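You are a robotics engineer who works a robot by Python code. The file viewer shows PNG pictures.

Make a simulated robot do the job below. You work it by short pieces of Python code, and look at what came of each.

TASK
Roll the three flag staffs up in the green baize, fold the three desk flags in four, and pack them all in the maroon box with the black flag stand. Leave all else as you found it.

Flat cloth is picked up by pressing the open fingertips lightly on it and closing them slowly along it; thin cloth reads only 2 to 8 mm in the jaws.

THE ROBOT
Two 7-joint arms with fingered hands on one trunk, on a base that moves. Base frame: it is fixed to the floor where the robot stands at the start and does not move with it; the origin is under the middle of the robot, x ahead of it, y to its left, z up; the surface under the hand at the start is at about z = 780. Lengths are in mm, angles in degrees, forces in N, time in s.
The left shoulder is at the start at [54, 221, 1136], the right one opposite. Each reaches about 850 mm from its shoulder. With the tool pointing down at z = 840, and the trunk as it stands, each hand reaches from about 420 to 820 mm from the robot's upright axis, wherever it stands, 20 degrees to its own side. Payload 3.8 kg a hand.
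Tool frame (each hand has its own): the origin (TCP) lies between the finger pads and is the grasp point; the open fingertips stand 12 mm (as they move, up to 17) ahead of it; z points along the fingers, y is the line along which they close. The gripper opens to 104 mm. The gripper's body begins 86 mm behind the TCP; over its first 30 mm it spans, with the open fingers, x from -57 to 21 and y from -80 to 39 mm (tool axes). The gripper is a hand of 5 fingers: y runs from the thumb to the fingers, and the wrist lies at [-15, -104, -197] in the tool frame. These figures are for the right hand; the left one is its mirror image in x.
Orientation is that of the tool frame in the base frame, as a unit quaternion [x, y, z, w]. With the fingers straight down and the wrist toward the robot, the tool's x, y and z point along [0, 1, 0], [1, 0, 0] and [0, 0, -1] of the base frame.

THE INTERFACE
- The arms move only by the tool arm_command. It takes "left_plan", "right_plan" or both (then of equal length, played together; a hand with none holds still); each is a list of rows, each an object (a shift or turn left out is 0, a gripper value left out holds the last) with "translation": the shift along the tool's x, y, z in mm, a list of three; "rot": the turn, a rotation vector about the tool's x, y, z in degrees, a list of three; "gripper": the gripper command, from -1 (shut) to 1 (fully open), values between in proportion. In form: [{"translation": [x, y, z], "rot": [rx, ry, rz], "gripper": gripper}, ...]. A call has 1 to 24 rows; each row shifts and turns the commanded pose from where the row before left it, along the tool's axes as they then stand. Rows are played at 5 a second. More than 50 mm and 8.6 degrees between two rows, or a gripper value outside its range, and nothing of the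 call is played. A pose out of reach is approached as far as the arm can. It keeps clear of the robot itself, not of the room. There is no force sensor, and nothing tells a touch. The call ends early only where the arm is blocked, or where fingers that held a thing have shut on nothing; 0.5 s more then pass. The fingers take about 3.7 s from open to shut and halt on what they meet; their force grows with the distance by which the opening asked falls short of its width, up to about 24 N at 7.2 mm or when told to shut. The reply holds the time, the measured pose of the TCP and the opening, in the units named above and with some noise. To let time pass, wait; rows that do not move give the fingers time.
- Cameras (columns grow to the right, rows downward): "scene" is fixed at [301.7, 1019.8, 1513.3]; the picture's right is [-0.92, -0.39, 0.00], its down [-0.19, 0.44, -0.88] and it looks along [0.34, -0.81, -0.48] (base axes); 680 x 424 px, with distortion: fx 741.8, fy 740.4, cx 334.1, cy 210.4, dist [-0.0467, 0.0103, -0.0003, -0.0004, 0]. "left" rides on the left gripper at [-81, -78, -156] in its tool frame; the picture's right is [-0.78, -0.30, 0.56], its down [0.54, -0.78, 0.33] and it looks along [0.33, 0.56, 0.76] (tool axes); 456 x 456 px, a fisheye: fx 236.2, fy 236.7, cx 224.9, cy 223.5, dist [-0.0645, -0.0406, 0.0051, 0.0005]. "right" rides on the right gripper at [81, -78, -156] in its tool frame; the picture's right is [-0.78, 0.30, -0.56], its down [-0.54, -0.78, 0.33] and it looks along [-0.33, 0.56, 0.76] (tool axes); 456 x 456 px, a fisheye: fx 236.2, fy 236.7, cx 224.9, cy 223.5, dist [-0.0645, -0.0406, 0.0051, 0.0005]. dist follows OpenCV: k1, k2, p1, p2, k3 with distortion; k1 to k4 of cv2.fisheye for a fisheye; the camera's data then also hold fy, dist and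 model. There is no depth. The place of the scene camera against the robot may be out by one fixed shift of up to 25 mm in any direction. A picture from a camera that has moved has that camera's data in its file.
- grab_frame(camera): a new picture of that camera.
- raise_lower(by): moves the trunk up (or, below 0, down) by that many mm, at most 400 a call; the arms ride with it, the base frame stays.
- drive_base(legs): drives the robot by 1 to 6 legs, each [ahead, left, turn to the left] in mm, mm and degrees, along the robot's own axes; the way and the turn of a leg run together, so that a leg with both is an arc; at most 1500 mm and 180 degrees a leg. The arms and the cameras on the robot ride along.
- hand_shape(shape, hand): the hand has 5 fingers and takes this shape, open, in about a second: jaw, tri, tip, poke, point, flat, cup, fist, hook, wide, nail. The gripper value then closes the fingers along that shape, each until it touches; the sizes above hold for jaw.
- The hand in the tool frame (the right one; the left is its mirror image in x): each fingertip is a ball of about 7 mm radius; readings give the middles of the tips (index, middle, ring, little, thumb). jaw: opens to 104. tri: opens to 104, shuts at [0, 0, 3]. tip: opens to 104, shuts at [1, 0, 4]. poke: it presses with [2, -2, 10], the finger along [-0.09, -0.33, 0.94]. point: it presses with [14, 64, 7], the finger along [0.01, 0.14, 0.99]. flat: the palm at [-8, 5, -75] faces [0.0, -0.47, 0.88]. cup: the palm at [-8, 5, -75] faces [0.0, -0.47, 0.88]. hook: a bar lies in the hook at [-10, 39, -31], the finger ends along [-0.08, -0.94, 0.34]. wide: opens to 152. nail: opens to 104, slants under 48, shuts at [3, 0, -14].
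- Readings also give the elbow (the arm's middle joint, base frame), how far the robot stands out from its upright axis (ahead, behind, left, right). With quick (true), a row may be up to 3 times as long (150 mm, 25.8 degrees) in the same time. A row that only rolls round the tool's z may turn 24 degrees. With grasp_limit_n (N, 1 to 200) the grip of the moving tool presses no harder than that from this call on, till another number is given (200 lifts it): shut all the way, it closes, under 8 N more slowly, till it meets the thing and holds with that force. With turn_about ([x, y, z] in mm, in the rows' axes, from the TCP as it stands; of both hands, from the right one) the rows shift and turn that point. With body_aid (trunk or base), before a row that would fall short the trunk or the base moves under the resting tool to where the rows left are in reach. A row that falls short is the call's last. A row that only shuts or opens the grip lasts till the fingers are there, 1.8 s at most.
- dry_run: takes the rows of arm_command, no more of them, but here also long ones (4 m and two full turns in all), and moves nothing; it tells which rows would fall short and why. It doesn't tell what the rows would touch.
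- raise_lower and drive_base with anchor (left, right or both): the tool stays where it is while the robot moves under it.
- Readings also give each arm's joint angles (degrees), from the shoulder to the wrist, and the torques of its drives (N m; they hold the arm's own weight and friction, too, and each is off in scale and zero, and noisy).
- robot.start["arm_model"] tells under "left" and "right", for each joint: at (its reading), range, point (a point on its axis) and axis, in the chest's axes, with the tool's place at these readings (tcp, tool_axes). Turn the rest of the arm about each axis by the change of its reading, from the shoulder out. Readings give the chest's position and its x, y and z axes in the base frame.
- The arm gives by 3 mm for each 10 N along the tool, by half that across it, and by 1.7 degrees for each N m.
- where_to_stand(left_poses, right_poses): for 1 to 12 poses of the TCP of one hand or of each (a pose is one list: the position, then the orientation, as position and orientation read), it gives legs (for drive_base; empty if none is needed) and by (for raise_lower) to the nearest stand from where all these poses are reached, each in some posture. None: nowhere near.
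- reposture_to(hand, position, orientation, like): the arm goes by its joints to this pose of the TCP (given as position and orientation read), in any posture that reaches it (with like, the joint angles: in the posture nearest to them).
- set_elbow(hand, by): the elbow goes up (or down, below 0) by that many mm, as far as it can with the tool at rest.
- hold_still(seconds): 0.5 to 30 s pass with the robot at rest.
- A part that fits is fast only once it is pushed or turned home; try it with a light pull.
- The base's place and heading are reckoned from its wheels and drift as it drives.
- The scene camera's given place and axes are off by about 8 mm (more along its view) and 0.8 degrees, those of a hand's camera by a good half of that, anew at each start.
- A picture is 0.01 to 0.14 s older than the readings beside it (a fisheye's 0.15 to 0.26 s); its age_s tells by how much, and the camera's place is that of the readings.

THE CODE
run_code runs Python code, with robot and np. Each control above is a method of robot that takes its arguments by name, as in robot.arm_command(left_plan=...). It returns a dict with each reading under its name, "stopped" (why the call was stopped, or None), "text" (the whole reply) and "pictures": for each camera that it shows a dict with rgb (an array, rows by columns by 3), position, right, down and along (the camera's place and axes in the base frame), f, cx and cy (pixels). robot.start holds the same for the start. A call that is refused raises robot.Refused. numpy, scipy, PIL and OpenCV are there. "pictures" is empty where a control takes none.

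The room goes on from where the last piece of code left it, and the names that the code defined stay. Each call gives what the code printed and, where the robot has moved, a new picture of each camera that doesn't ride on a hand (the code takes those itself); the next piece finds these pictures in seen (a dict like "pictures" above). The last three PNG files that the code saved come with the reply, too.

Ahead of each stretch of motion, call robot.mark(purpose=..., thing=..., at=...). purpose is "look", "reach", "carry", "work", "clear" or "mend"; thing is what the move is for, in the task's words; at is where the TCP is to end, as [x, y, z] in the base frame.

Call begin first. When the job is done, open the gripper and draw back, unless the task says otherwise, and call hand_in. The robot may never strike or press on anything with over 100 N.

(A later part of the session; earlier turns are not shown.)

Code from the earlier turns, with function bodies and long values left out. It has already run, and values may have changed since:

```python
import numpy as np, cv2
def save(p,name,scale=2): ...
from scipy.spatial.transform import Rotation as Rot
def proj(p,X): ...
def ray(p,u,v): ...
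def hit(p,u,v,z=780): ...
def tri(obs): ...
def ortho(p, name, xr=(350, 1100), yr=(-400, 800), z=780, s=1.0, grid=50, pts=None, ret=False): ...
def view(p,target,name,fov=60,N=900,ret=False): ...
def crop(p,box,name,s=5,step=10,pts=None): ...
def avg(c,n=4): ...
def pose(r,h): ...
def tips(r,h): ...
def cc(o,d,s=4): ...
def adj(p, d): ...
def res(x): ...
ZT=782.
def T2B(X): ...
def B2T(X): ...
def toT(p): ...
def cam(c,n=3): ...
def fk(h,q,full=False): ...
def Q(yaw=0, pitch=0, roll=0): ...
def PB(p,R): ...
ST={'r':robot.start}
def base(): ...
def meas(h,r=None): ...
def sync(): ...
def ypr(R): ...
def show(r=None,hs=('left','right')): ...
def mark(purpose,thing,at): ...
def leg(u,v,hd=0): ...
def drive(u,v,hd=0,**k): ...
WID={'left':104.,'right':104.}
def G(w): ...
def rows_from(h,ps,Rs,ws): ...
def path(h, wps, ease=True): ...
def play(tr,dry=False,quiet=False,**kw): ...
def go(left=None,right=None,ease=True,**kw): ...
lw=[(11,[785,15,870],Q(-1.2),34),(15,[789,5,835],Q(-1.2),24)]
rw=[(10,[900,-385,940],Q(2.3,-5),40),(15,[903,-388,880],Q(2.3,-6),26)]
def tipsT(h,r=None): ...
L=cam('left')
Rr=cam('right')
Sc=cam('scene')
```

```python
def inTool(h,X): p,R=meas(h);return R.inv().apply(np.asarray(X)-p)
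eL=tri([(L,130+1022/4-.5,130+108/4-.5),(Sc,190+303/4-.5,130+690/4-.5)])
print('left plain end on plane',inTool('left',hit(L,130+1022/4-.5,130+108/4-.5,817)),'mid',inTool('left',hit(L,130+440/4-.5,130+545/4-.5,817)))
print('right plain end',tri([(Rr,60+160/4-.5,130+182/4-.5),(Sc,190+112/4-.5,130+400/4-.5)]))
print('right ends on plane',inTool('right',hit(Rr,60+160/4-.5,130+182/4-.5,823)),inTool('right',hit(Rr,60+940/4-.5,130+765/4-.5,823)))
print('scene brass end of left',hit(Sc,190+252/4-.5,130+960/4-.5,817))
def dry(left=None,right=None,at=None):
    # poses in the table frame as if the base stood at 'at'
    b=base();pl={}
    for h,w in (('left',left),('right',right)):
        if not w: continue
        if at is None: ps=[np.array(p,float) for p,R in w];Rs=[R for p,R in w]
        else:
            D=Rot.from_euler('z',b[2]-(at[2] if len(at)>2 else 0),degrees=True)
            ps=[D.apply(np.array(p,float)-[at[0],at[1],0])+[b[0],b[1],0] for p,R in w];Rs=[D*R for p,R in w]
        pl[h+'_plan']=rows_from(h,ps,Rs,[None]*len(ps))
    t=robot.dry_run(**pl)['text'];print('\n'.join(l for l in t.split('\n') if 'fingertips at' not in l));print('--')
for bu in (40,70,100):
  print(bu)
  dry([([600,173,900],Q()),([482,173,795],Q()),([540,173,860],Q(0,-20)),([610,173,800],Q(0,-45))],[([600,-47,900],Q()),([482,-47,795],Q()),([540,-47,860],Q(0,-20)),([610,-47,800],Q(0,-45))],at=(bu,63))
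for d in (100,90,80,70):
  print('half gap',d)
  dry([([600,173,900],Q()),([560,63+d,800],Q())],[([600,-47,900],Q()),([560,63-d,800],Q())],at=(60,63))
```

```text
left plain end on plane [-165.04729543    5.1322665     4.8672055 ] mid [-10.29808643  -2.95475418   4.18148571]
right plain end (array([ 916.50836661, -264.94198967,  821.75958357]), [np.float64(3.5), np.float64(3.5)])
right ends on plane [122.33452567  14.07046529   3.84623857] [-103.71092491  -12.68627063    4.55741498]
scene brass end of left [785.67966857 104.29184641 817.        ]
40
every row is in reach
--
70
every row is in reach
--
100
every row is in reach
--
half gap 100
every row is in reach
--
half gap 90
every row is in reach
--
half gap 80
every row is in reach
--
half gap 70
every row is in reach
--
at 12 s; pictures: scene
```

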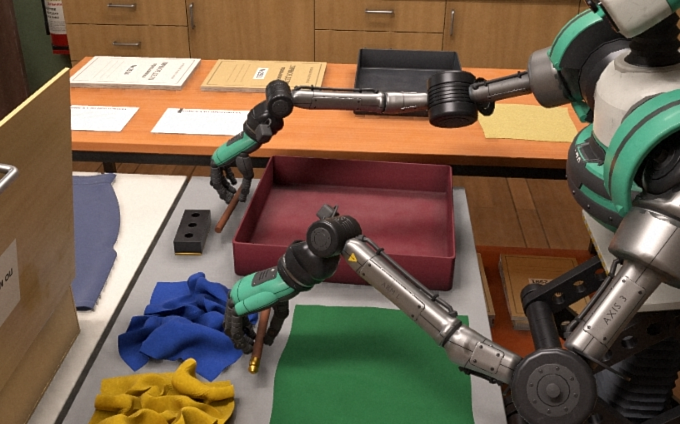

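```python
for bu in (120,140,170):
  print(bu)
  dry([([600,173,900],Q()),([482,173,795],Q()),([540,173,860],Q(0,-20)),([610,173,800],Q(0,-45))],[([600,-47,900],Q()),([482,-47,795],Q()),([540,-47,860],Q(0,-20)),([610,-47,800],Q(0,-45))],at=(bu,63))
mark('carry','flag staffs',[586,110,797])
go([(4,[770,40,860],None,0),(9,[715,20,870],Q(-3,3),0)],[(4,[908,-386,895],None,0),(9,[770,-335,910],Q(6.7,0),0)])
r=drive(110,64,0)
L=cam('left');Rr=cam('right');Sc=cam('scene')
ortho(L,'a.png',xr=(400,1050),yr=(-200,560),z=ZT+1,s=1.6)
ortho(Rr,'b.png',xr=(400,1050),yr=(-400,360),z=ZT+1,s=1.6)
```

```text
120
every row is in reach
--
140
every row is in reach
--
170
left hand would fall short: row 2, 3 (row 2: joint 4 at its end (1 is at the shoulder); short by 75.0 mm and 0.0 degrees; another posture of the arm reaches the last pose; with body_aid the robot looks for a place from which the rows are in reach)
right hand would fall short: row 2, 3 (row 2: joint 4 at its end (1 is at the shoulder); short by 70.0 mm and 0.0 degrees; another posture of the arm reaches the last pose; with body_aid the robot looks for a place from which the rows are in reach)
--
t 14.7 stopped None base [ 198.3 -124.5    0.4] chest [ 212. -124. 1142.] bow 8.3
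left [715.9  20.2 869.3] [-2.8  3.1  0. ] err [ 0.9  0.2 -0.7] w 7.8 q [34, 32, -30, 120, 20, -88, 37] elb [383. 241. 917.]
   tips [[-6.0, 8.4, 4.7], [10.9, 10.1, 2.9], [27.9, 8.5, 0.2], [43.4, 6.5, -11.4], [0.4, -16.7, 3.0]] tq [11.19, 1.75, 5.43, 5.21, -0.42, 0.54, -0.2]
right [ 770.8 -335.4  909.4] [ 6.7 -0.1 -0.1] err [ 0.8 -0.4 -0.6] w 8.2 q [54, 48, -40, 107, 45, -79, 33] elb [ 417. -550. 1007.]
   tips [[5.0, 13.2, 4.0], [-10.9, 12.0, 3.6], [-26.9, 9.1, 0.2], [-42.5, 8.3, -12.2], [-1.1, -12.9, 3.1]] tq [13.36, 3.56, 7.49, 2.4, -0.27, 0.6, -0.12]
t 17.2 stopped None base [107.1  62.6   0. ] chest [ 123.   66. 1142.] bow 8.3
left [628.1 207.5 869.6] [-3.2  3.1  0.1] err [0. 0. 0.] w 9.1 q [34, 32, -30, 120, 20, -88, 37] elb [296. 431. 917.]
   tips [[-4.4, 8.7, 4.1], [11.8, 10.0, 4.2], [27.9, 8.5, 0.2], [43.4, 6.5, -11.4], [0.4, -16.7, 3.0]] tq [10.56, 2.98, 5.51, 5.23, -0.51, 0.59, -0.2]
right [ 681.4 -147.7  909.8] [ 6.5 -0.3 -0. ] err [0. 0. 0.] w 10.7 q [54, 48, -40, 107, 46, -79, 33] elb [ 327. -360. 1007.]
   tips [[7.0, 13.6, 4.0], [-10.9, 12.0, 3.6], [-26.9, 9.1, 0.2], [-42.5, 8.3, -12.2], [-0.5, -14.1, 2.8]] tq [12.89, 4.01, 7.63, 2.5, -0.32, 0.71, -0.09]
at 17 s; pictures: scene, a.png, b.png
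```

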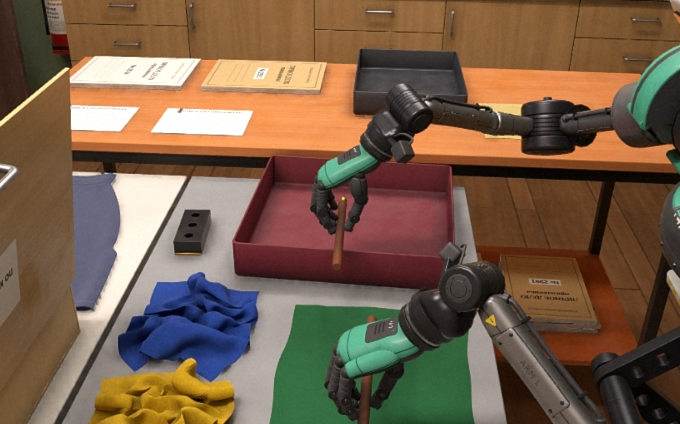

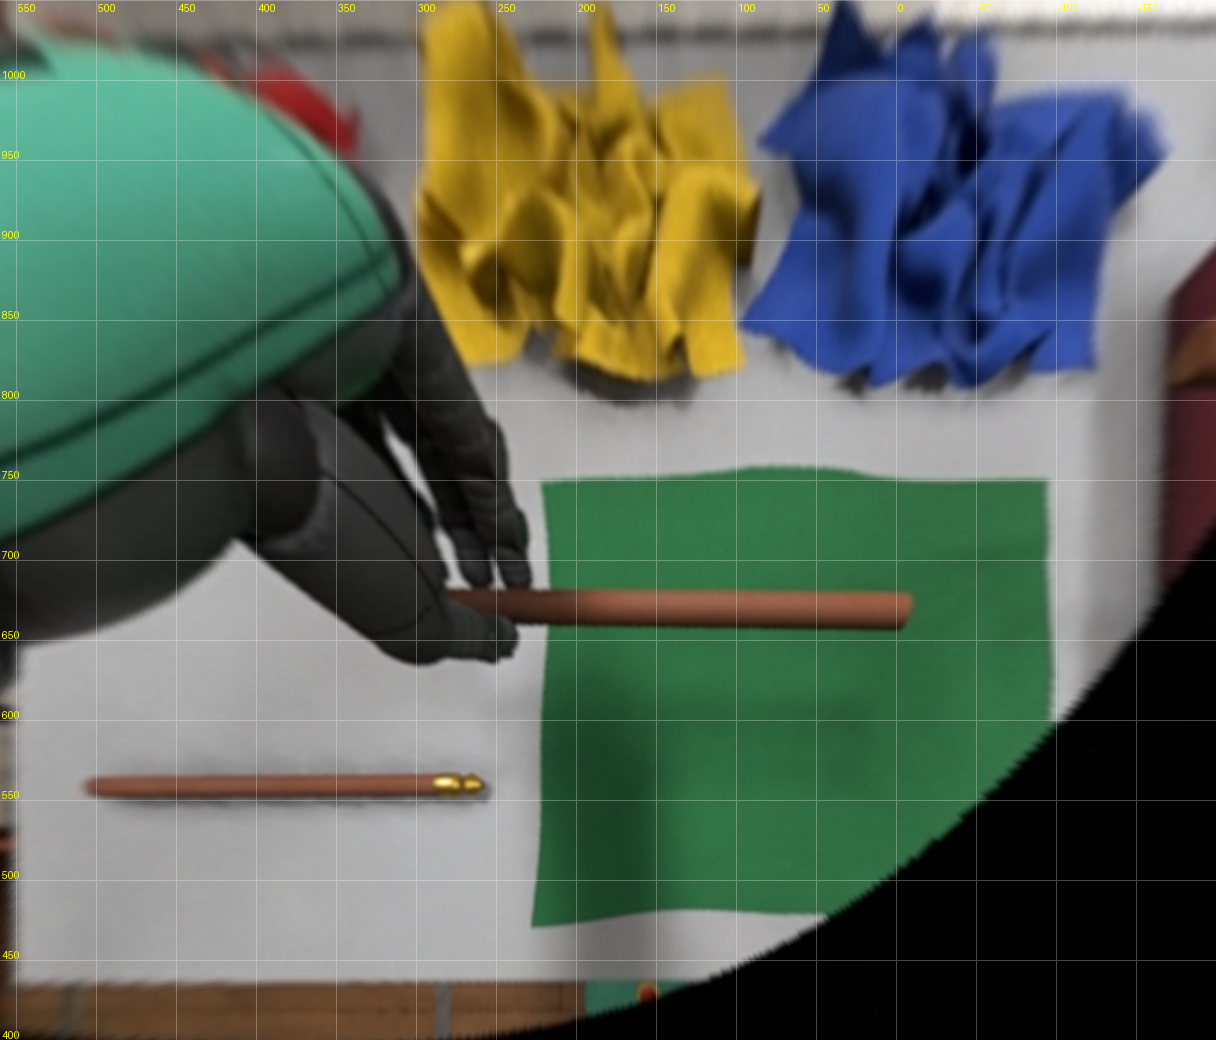

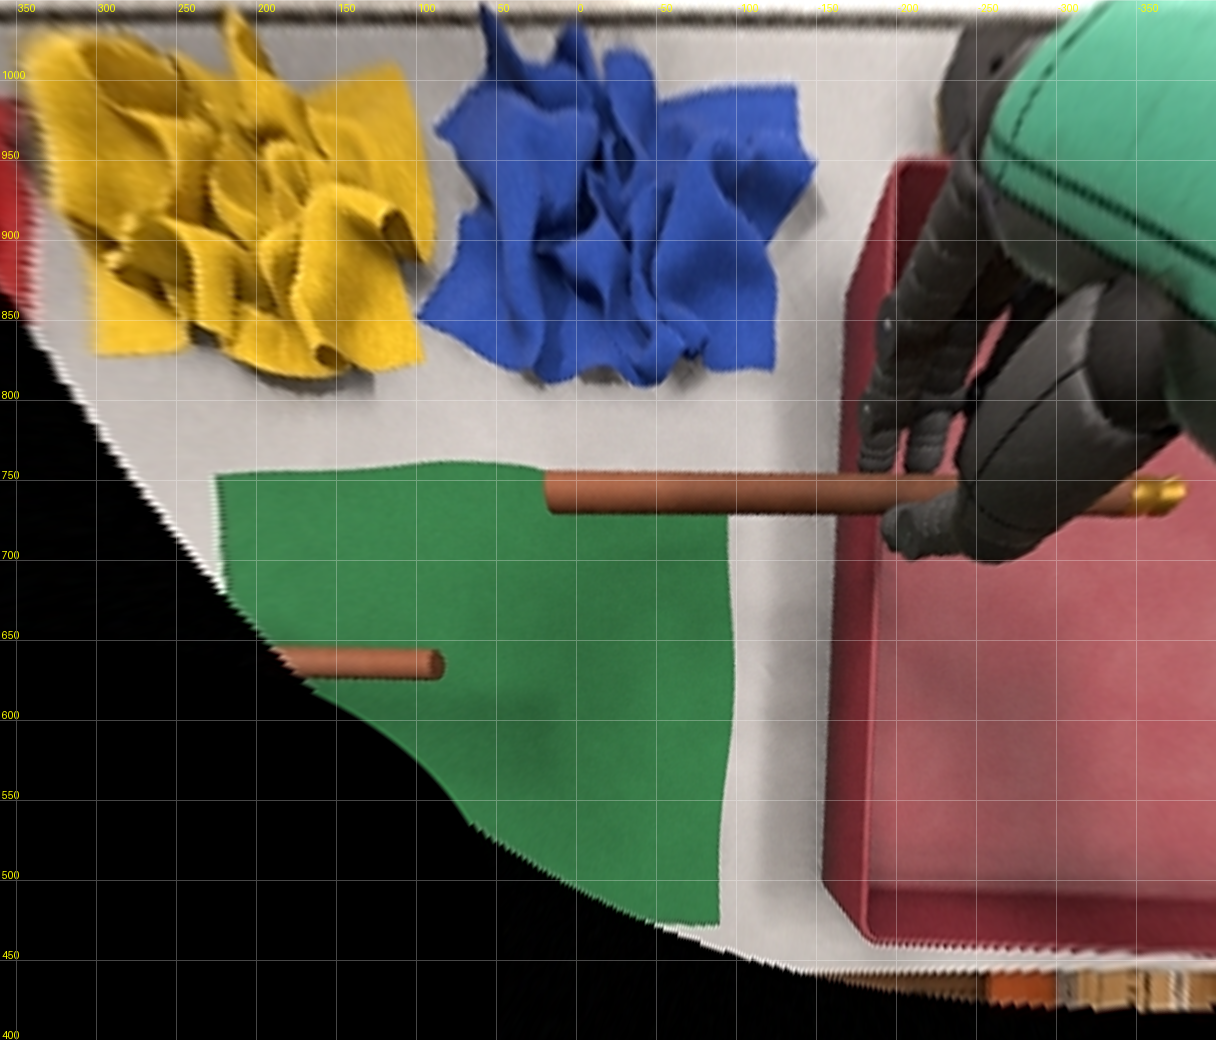

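```python
mark('carry','flag staffs',[588,113,797])
go([(6,[590,115,822],Q(-2.7,3),0),(10,[589,113,797],None,0)])
mark('clear','flag staffs',[588,113,830])
WID['left']=19
go([(3,None,None,20),(6,[589,116,830],None,24)])
L=cam('left');Rr=cam('right');Sc=cam('scene')
ortho(L,'a.png',xr=(440,780),yr=(-140,260),z=ZT+8,s=3,grid=20)
ortho(Rr,'b.png',xr=(440,780),yr=(-140,260),z=ZT+8,s=3,grid=20)
```

```text
t 19.4 stopped None base [107.1  62.6   0. ] chest [ 123.   67. 1142.] bow 8.3
left [589.2 113.3 796.8] [-2.7  3.1  0. ] err [ 0.2  0.3 -0.2] w 9.1 q [30, 22, -45, 116, 2, -86, 47] elb [283. 380. 885.]
   tips [[-4.4, 8.7, 4.1], [11.8, 10.0, 4.2], [27.9, 8.5, 0.2], [43.4, 6.5, -11.4], [0.4, -16.7, 3.0]] tq [9.24, -0.19, 4.53, 6.4, -0.67, 0.55, -0.17]
t 21.8 stopped None base [107.2  62.6   0. ] chest [ 123.   67. 1142.] bow 8.3
left [588.7 115.7 830.4] [-2.8  3.2  0.1] err [-0.3 -0.3  0.4] w 21.3 q [33, 22, -44, 120, 5, -91, 46] elb [296. 380. 892.]
   tips [[-6.2, 19.5, 4.5], [11.1, 19.3, 5.1], [28.0, 20.3, -0.4], [41.8, 21.1, -11.6], [0.4, -19.6, 2.9]] tq [9.65, -1.06, 4.73, 5.69, -0.5, 0.39, -0.25]
at 22 s; pictures: scene, a.png, b.png
```

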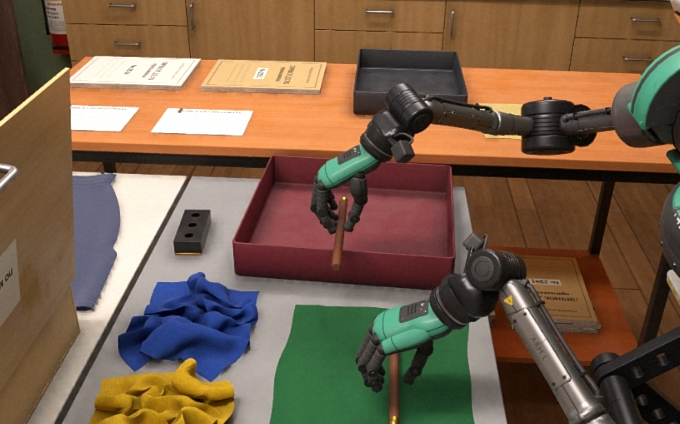

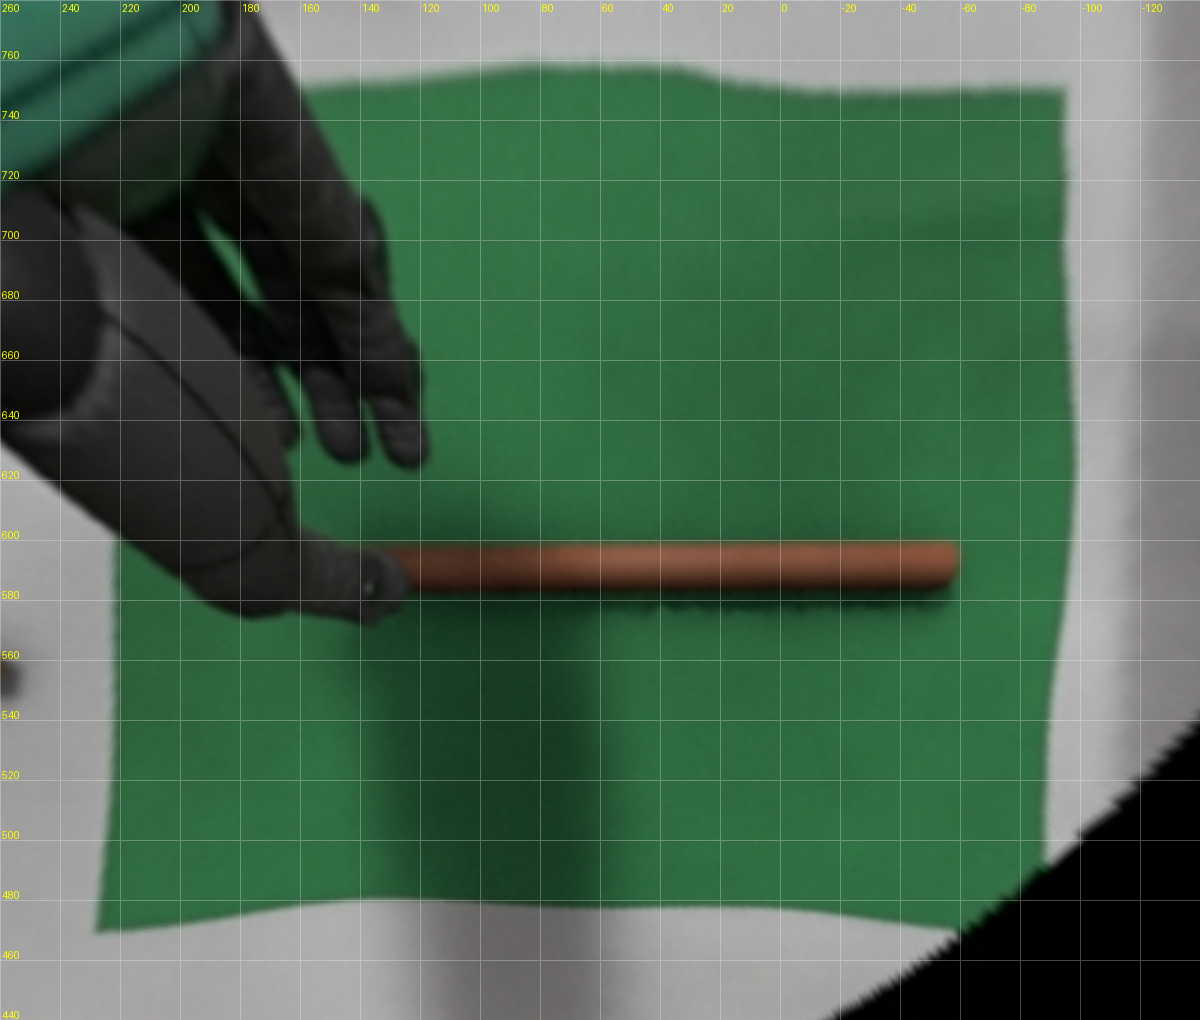

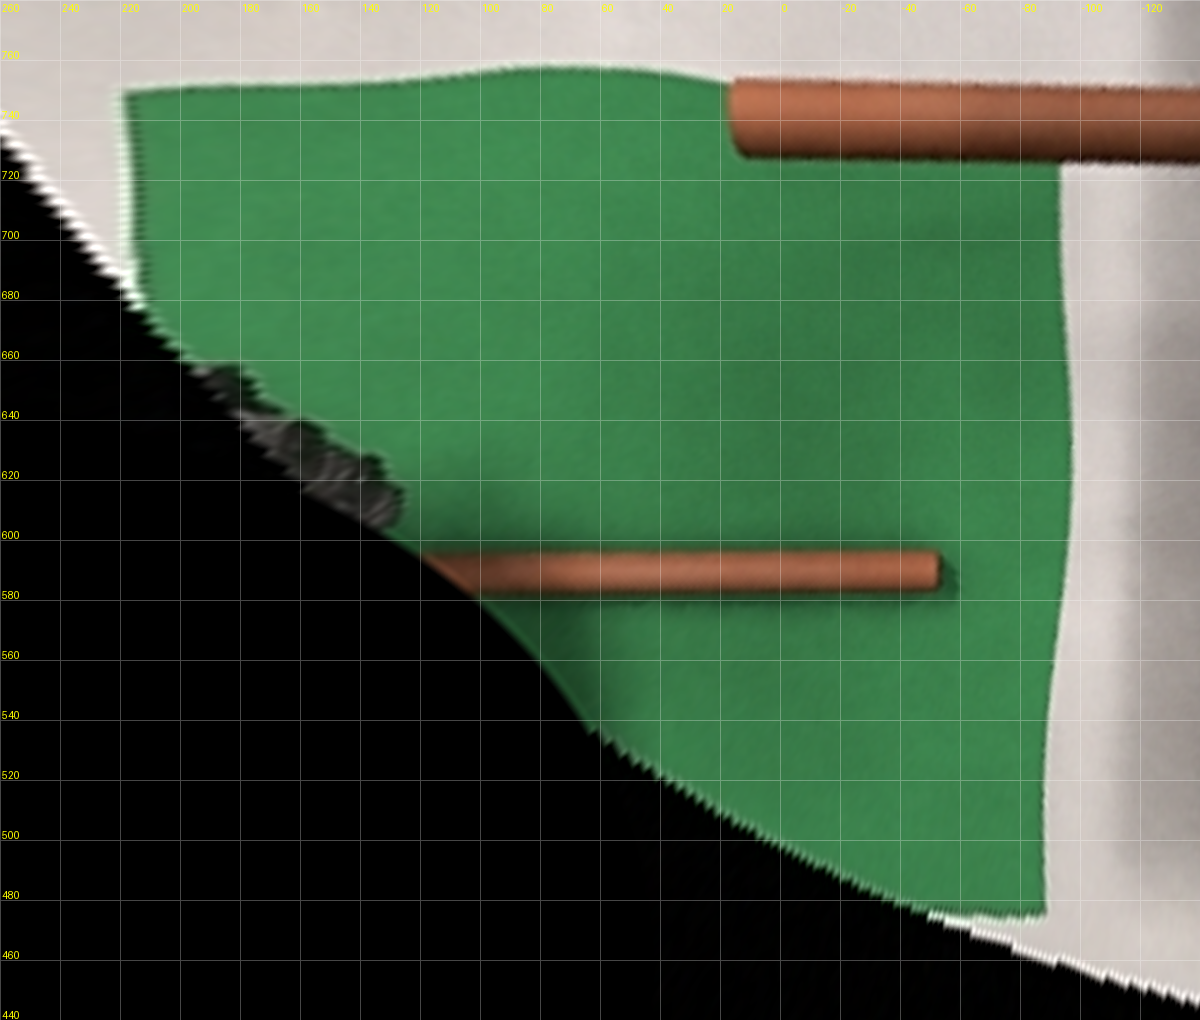

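```python
mark('carry','flag staffs',[561,60,799])
go([(3,[585,170,850],None,28),(10,[560,366,825],Q(0,3),30),(14,[559,368,797],None,30)],[(4,[640,-90,900],None,0),(10,[562,56,830],Q(6.9,2),0),(14,[561,60,800],None,0)])
L=cam('left');Rr=cam('right');Sc=cam('scene')
ortho(L,'a.png',xr=(480,680),yr=(200,520),z=ZT+7,s=3,grid=20)
ortho(Rr,'b.png',xr=(440,780),yr=(-140,260),z=ZT+10,s=3,grid=20)
crop(Sc,(300,270,500,424),'c.png',s=5,step=0,pts=proj(Sc,tipsT('right')))
```

```text
t 25.1 stopped None base [107.1  62.6   0. ] chest [ 122.   67. 1142.] bow 8.3
left [558.8 368.1 796.1] [-0.3  3.  -0.3] err [-0.2  0.1 -0.9] w 26.5 q [-6, 56, -1, 127, 32, -62, 35] elb [150. 530. 971.]
   tips [[-5.8, 20.9, 3.4], [10.9, 22.5, 4.2], [27.6, 23.2, 0.6], [41.7, 24.8, -12.1], [-0.3, -22.2, 2.9]] tq [5.54, 8.2, 6.64, 4.67, -0.42, 0.57, -0.17]
right [561.2  60.8 800.9] [6.7 2.  0. ] err [0.2 0.8 0.9] w 9.0 q [45, 28, -64, 118, 12, -87, 61] elb [ 333. -267.  927.]
   tips [[6.5, 11.7, 3.8], [-10.7, 10.0, 3.3], [-27.3, 8.3, 0.5], [-42.5, 8.3, -12.2], [-0.1, -14.9, 2.2]] tq [9.45, 0.02, 4.73, 3.54, -0.46, 0.34, -0.05]
at 25 s; pictures: scene, a.png, b.png, c.png
```

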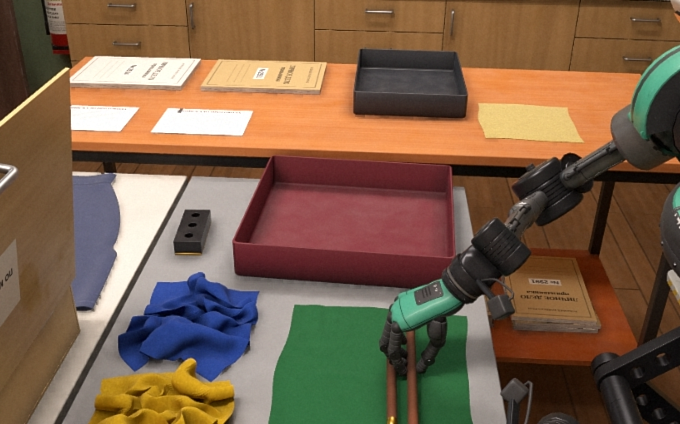

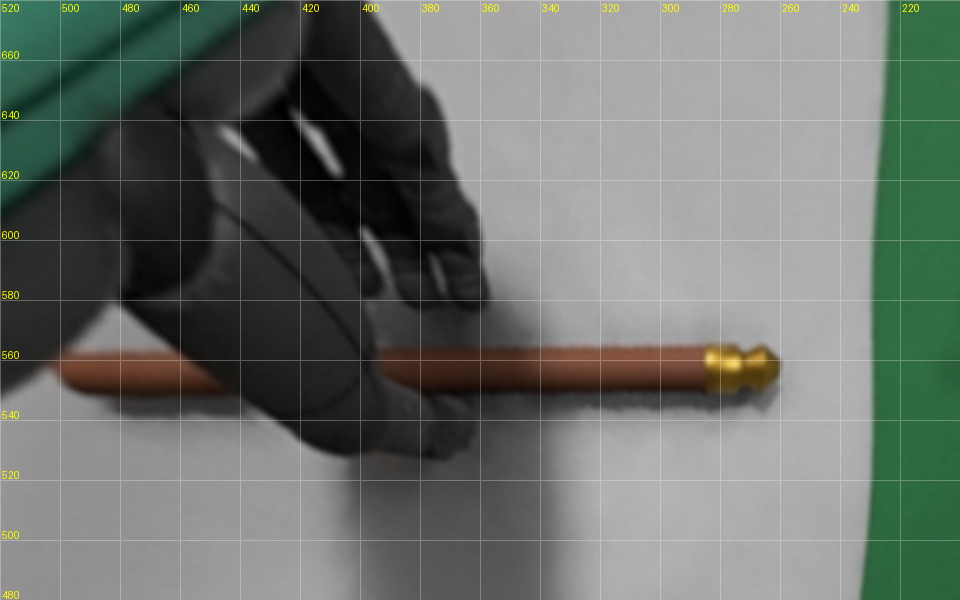

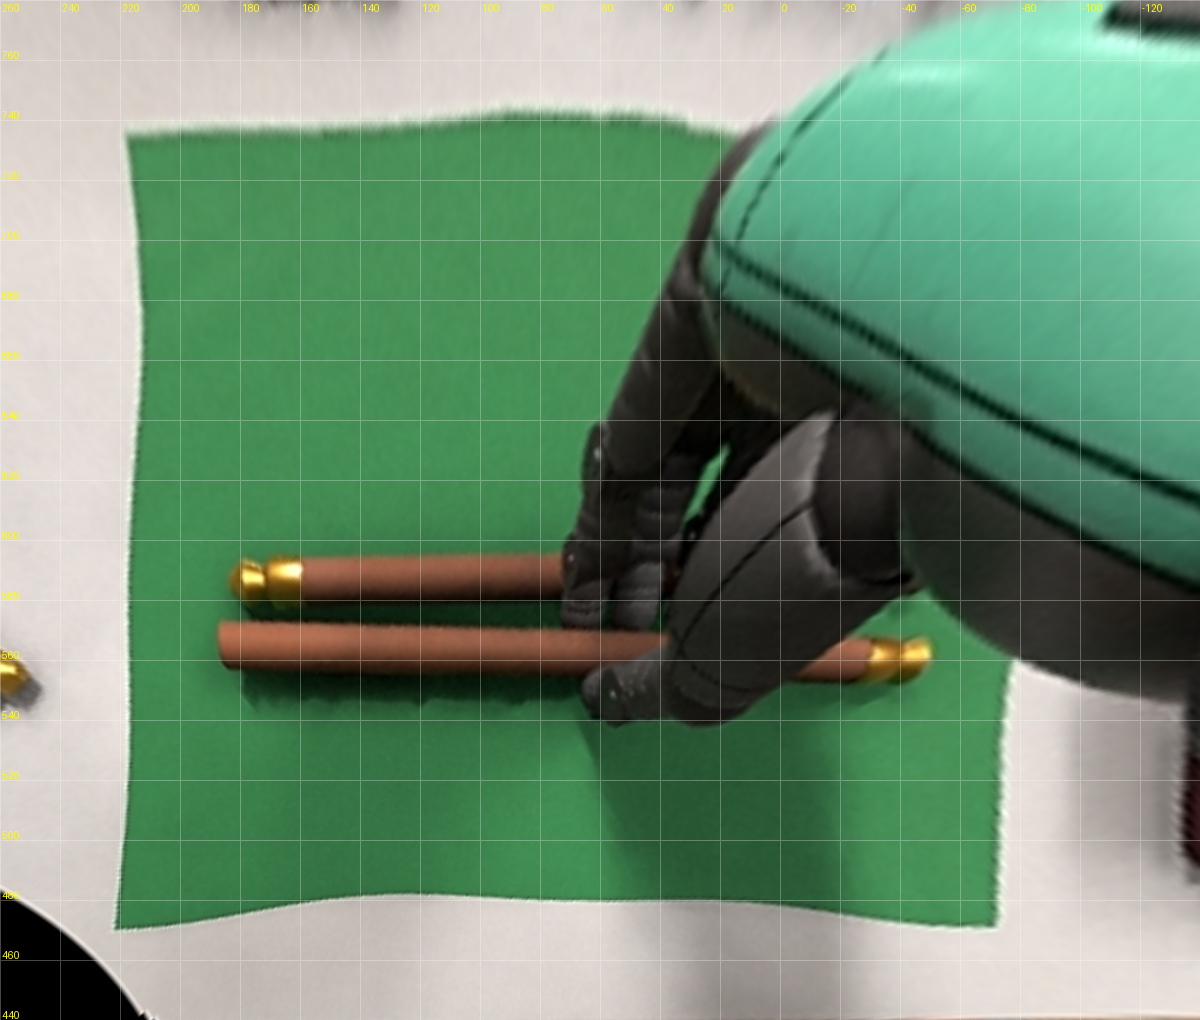

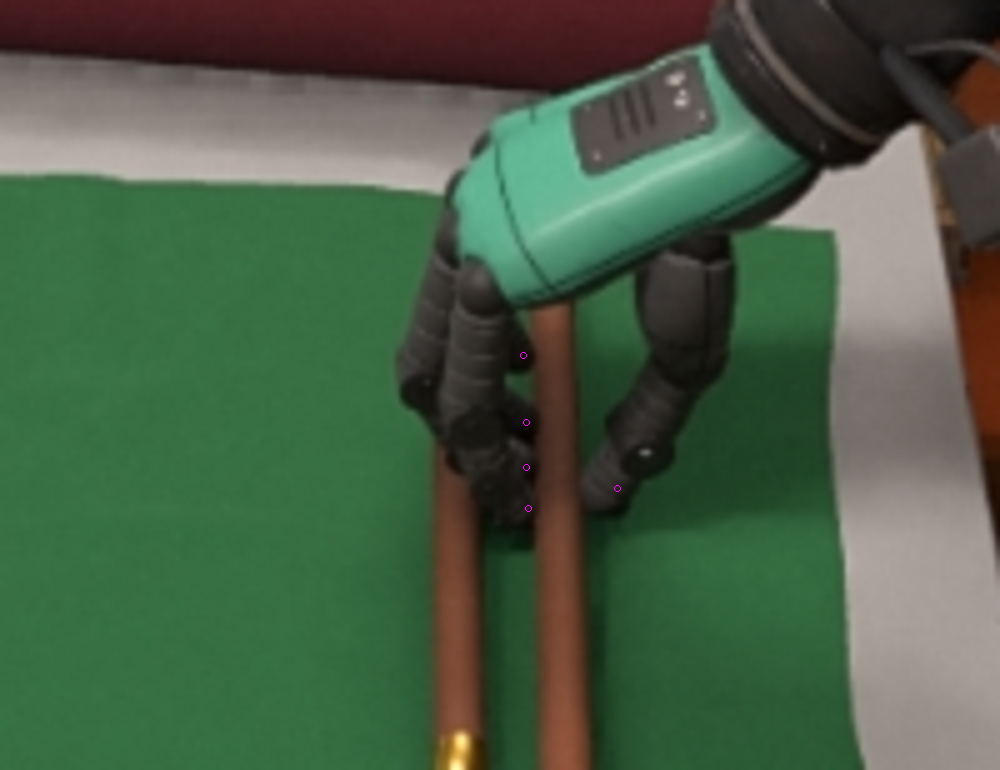

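```python
mark('reach','flag staffs',[558,368,793.5])
go([(2,[558.5,368,793.5],None,22),(3,None,None,0),(6,None,None,0)],[(1,[560.5,60,799],None,0),(2,[559,60,799],None,19),(3,[557,60,799],None,19),(6,[553,58,826],None,22)],ease=False)
mark('carry','flag staffs',[530,52,797])
go([(3,[558,366,815],None,0),(9,[535,200,835],None,0)],[(3,[545,20,850],None,30),(9,[520,-75,850],Q(0,5),40)])
L=cam('left');Rr=cam('right');Sc=cam('scene')
ortho(L,'a.png',xr=(440,780),yr=(-100,360),z=ZT+9,s=3,grid=20)
ortho(Rr,'b.png',xr=(440,780),yr=(-140,260),z=ZT+9,s=3,grid=20)
ortho(L,'c.png',xr=(440,680),yr=(0,400),z=831,s=3,grid=20)
```

```text
t 26.9 stopped None base [107.1  62.6   0. ] chest [ 123.   67. 1142.] bow 8.3
left [558.5 368.2 793.8] [-0.3  3.  -0.3] err [0.  0.2 0.3] w 9.1 q [-6, 56, -1, 126, 32, -61, 34] elb [148. 530. 971.]
   tips [[-5.9, 12.1, 4.7], [11.6, 12.1, 3.4], [26.6, 10.9, -0.8], [42.0, 8.5, -12.5], [-0.4, -15.0, 2.9]] tq [4.15, 8.43, 6.2, 4.28, -0.43, 0.5, -0.21]
right [552.6  58.6 825.8] [6.7 1.8 0.1] err [-0.4  0.6 -0.2] w 20.5 q [46, 28, -62, 121, 13, -92, 61] elb [ 337. -268.  930.]
   tips [[5.7, 19.1, 4.2], [-11.1, 18.8, 3.1], [-26.7, 18.4, 0.4], [-41.7, 21.7, -11.3], [-0.3, -18.7, 3.0]] tq [10.54, -0.16, 5.47, 3.86, -0.62, 0.4, -0.1]
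t 29.3 stopped None base [107.1  62.6   0. ] chest [ 123.   67. 1142.] bow 8.3
left [535.1 200.  835.2] [-0.2  3.  -0.3] err [0.1 0.  0.2] w 8.3 q [18, 37, -32, 136, 10, -90, 46] elb [226. 450. 900.]
   tips [[-5.5, 12.4, 5.3], [11.6, 12.1, 3.4], [26.2, 9.7, -0.1], [42.0, 8.5, -12.5], [-0.4, -15.0, 2.9]] tq [6.38, 3.53, 4.8, 5.5, -0.54, 0.57, -0.26]
right [519.7 -74.  850.1] [0.2 4.9 0.2] err [-0.3  1.   0.1] w 38.4 q [36, 56, -50, 141, 19, -86, 66] elb [ 262. -385.  984.]
   tips [[6.0, 27.0, 4.1], [-11.2, 27.7, 3.6], [-26.7, 28.4, 0.1], [-42.3, 28.7, -11.9], [-1.0, -28.1, 2.8]] tq [7.99, 3.58, 5.52, 3.19, -0.7, 0.29, -0.12]
at 29 s; pictures: scene, a.png, b.png, c.png
```

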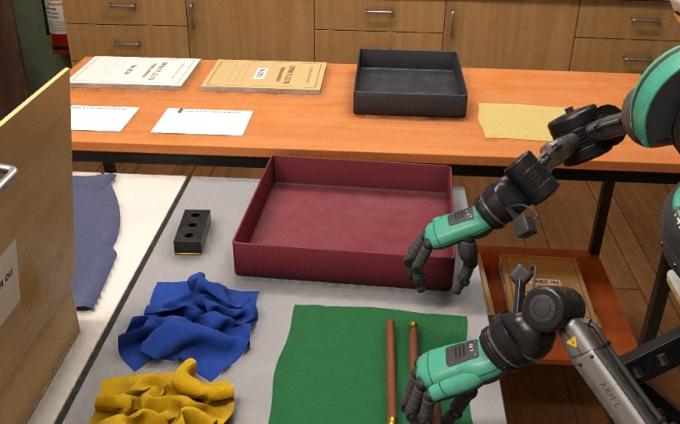

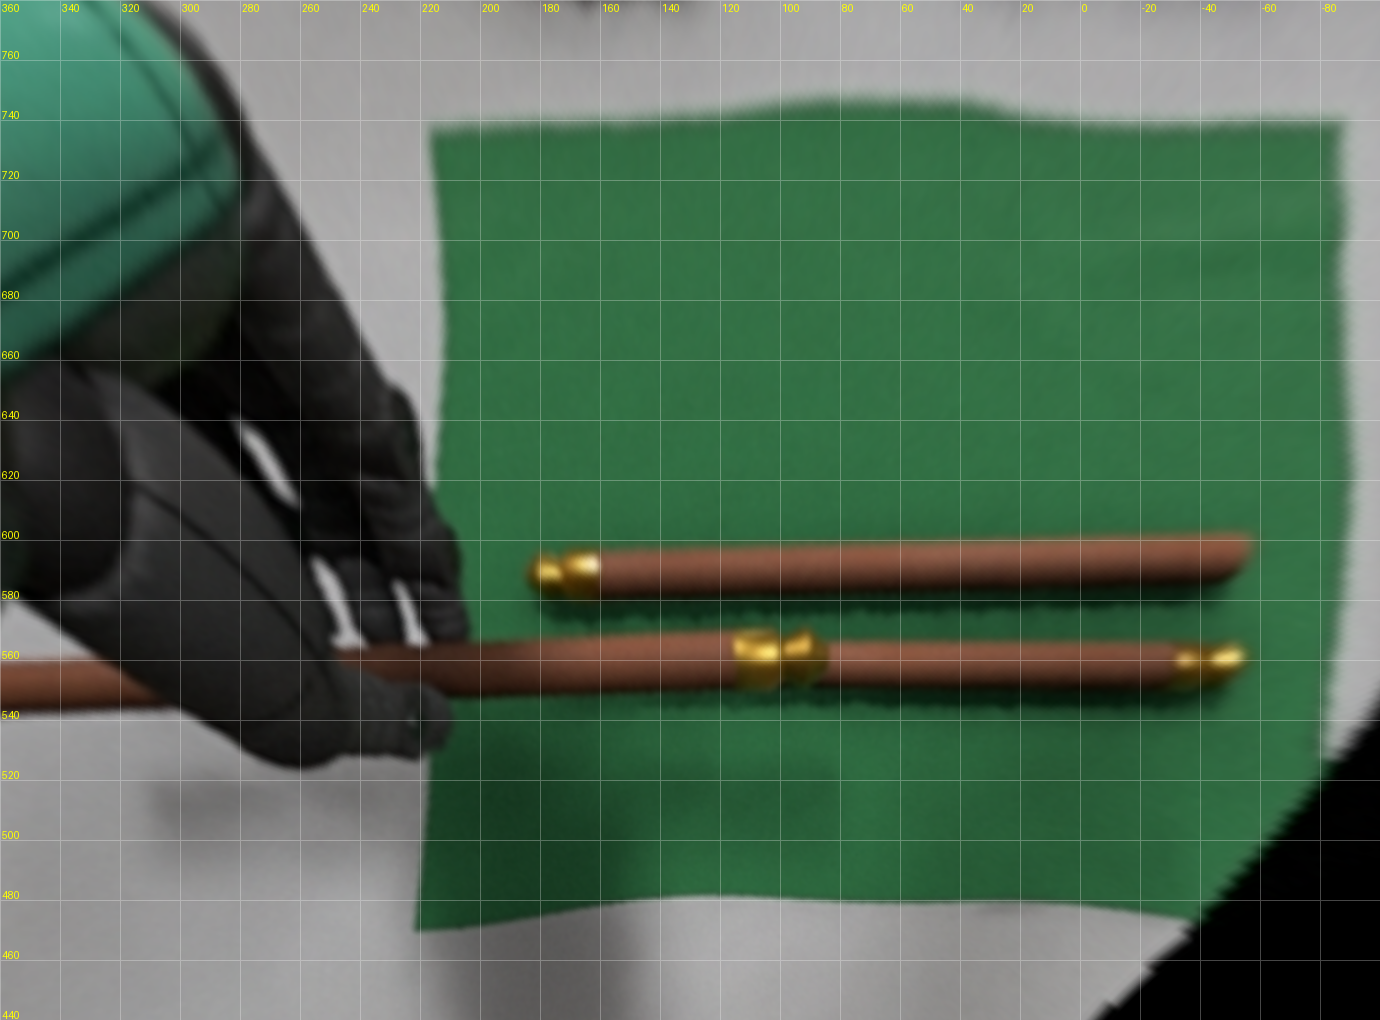

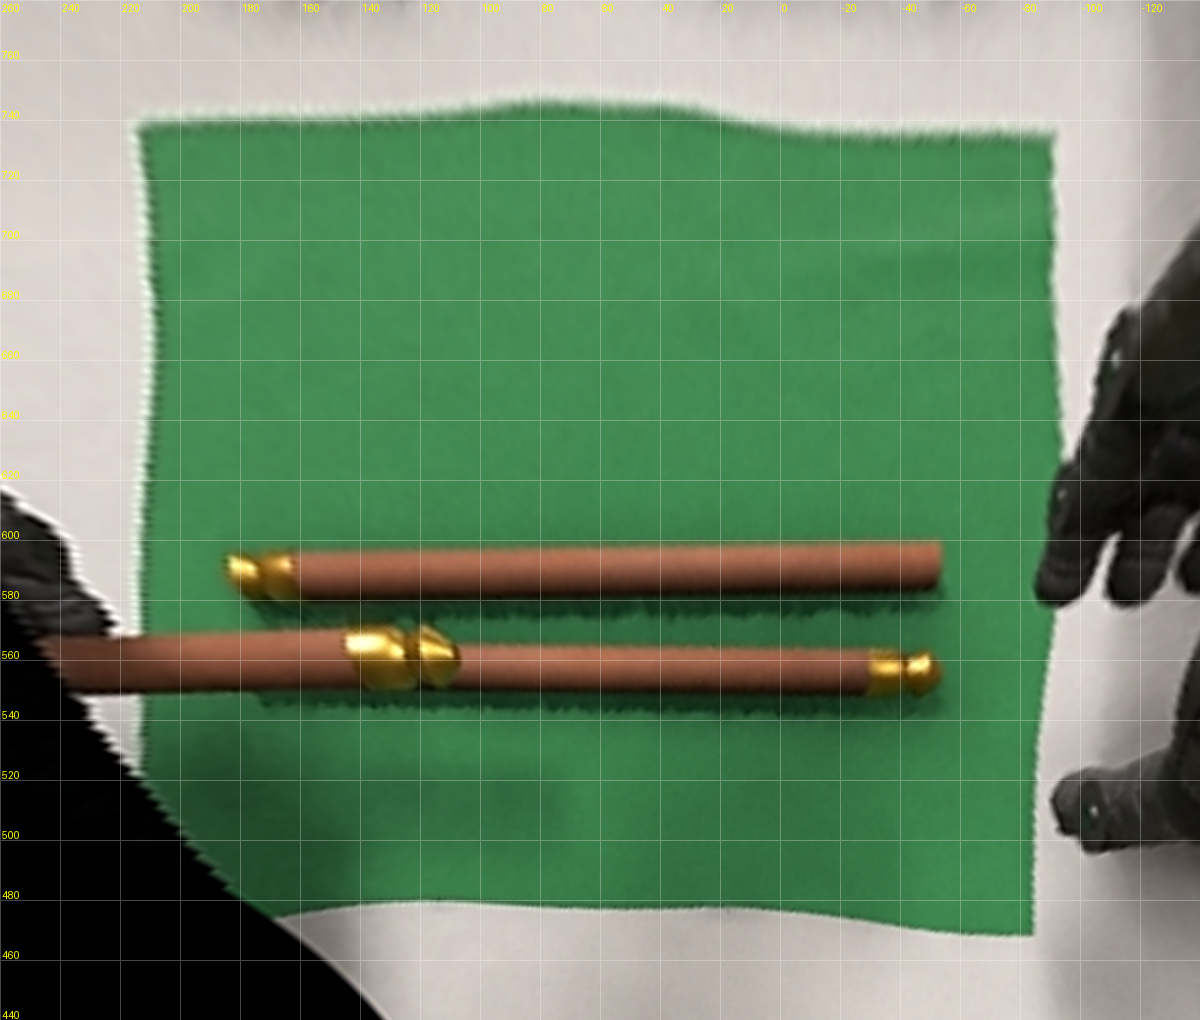

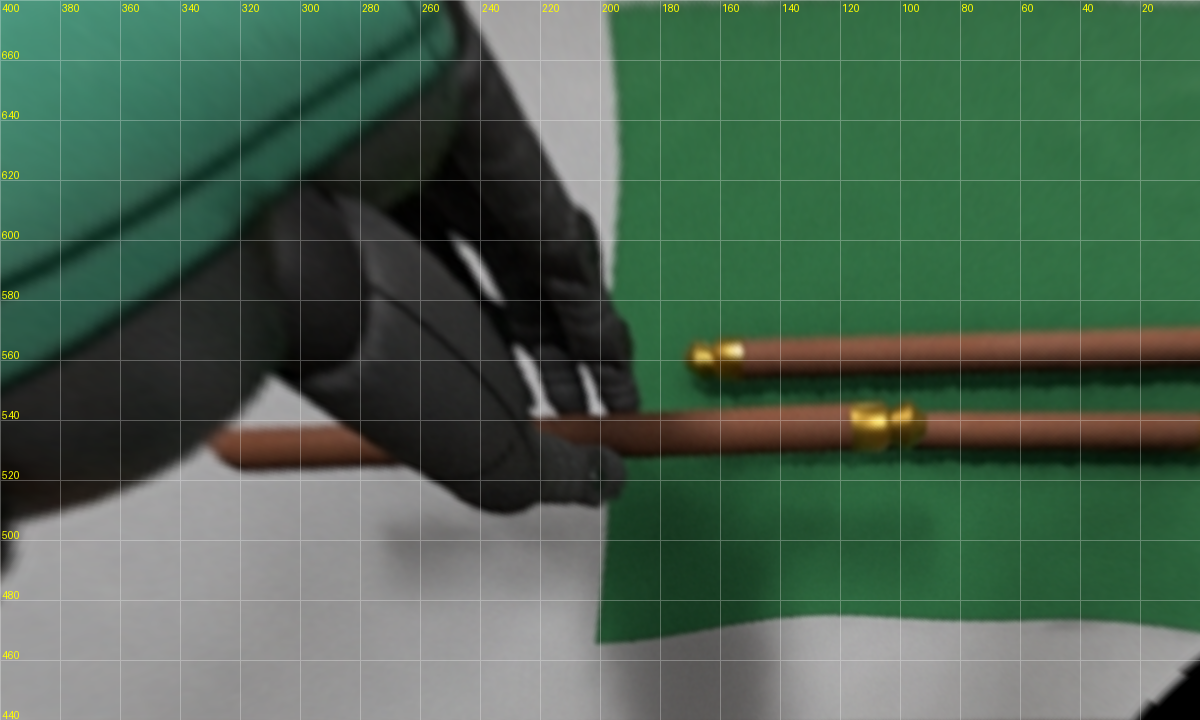

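```python
mark('carry','flag staffs',[530,56,796])
go([(6,[530,60,820],Q(-2.6,3),0),(9,[530,56,796],None,0)],[(3,[525,-100,878],None,40),(7,[530,-140,885],None,40)])
mark('clear','flag staffs',[520,160,850])
go([(1,[528.5,56,796],None,19),(2,[526.5,56,796],None,19),(5,[522,60,826],None,22),(10,[515,170,850],Q(0,3),36)],ease=False)
L=cam('left');Rr=cam('right');Sc=cam('scene')
ortho(L,'a.png',xr=(440,780),yr=(-140,260),z=ZT+2,s=3,grid=20)
ortho(Rr,'b.png',xr=(440,780),yr=(-140,260),z=ZT+2,s=3,grid=20)
import shutil;print(shutil.which('gcc'),shutil.which('cc'))
import importlib.util as iu;print([m for m in ['numba','matplotlib','skimage'] if iu.find_spec(m)])
```

```text
t 31.4 stopped None base [107.2  62.6   0. ] chest [ 123.   67. 1142.] bow 8.3
left [529.7  56.1 796.6] [-2.6  2.9 -0.1] err [-0.3  0.1  0.6] w 9.6 q [27, 16, -53, 120, -8, -93, 52] elb [268. 345. 868.]
   tips [[-6.1, 11.9, 3.4], [11.4, 10.3, 2.7], [27.7, 10.0, 0.1], [42.0, 8.5, -12.5], [-0.4, -15.0, 2.9]] tq [6.87, -1.86, 2.98, 5.51, -0.58, 0.37, -0.16]
right [ 529.7 -139.6  885.2] [0.  4.8 0.2] err [-0.3  0.4  0.2] w 38.4 q [34, 73, -38, 143, 34, -75, 64] elb [ 226. -428. 1054.]
   tips [[6.0, 27.0, 4.1], [-11.2, 27.7, 3.6], [-26.7, 28.4, 0.1], [-42.3, 28.7, -11.9], [-1.0, -28.1, 2.8]] tq [7.28, 5.75, 6.18, 1.55, -0.76, 0.35, -0.1]
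t 33.8 stopped None base [107.1  62.6   0. ] chest [ 123.   67. 1142.] bow 8.3
left [516.  170.9 850.3] [-0.2  3.3 -0.2] err [1.  0.9 0.3] w 34.5 q [20, 32, -37, 139, 5, -97, 48] elb [238. 430. 890.]
   tips [[-6.0, 24.4, 3.7], [11.3, 24.7, 3.7], [27.2, 25.9, -0.5], [42.1, 27.8, -12.4], [-0.3, -25.8, 2.4]] tq [7.29, 1.16, 3.92, 5.23, -0.64, 0.41, -0.19]
None None
[]
at 34 s; pictures: scene, a.png, b.png
```

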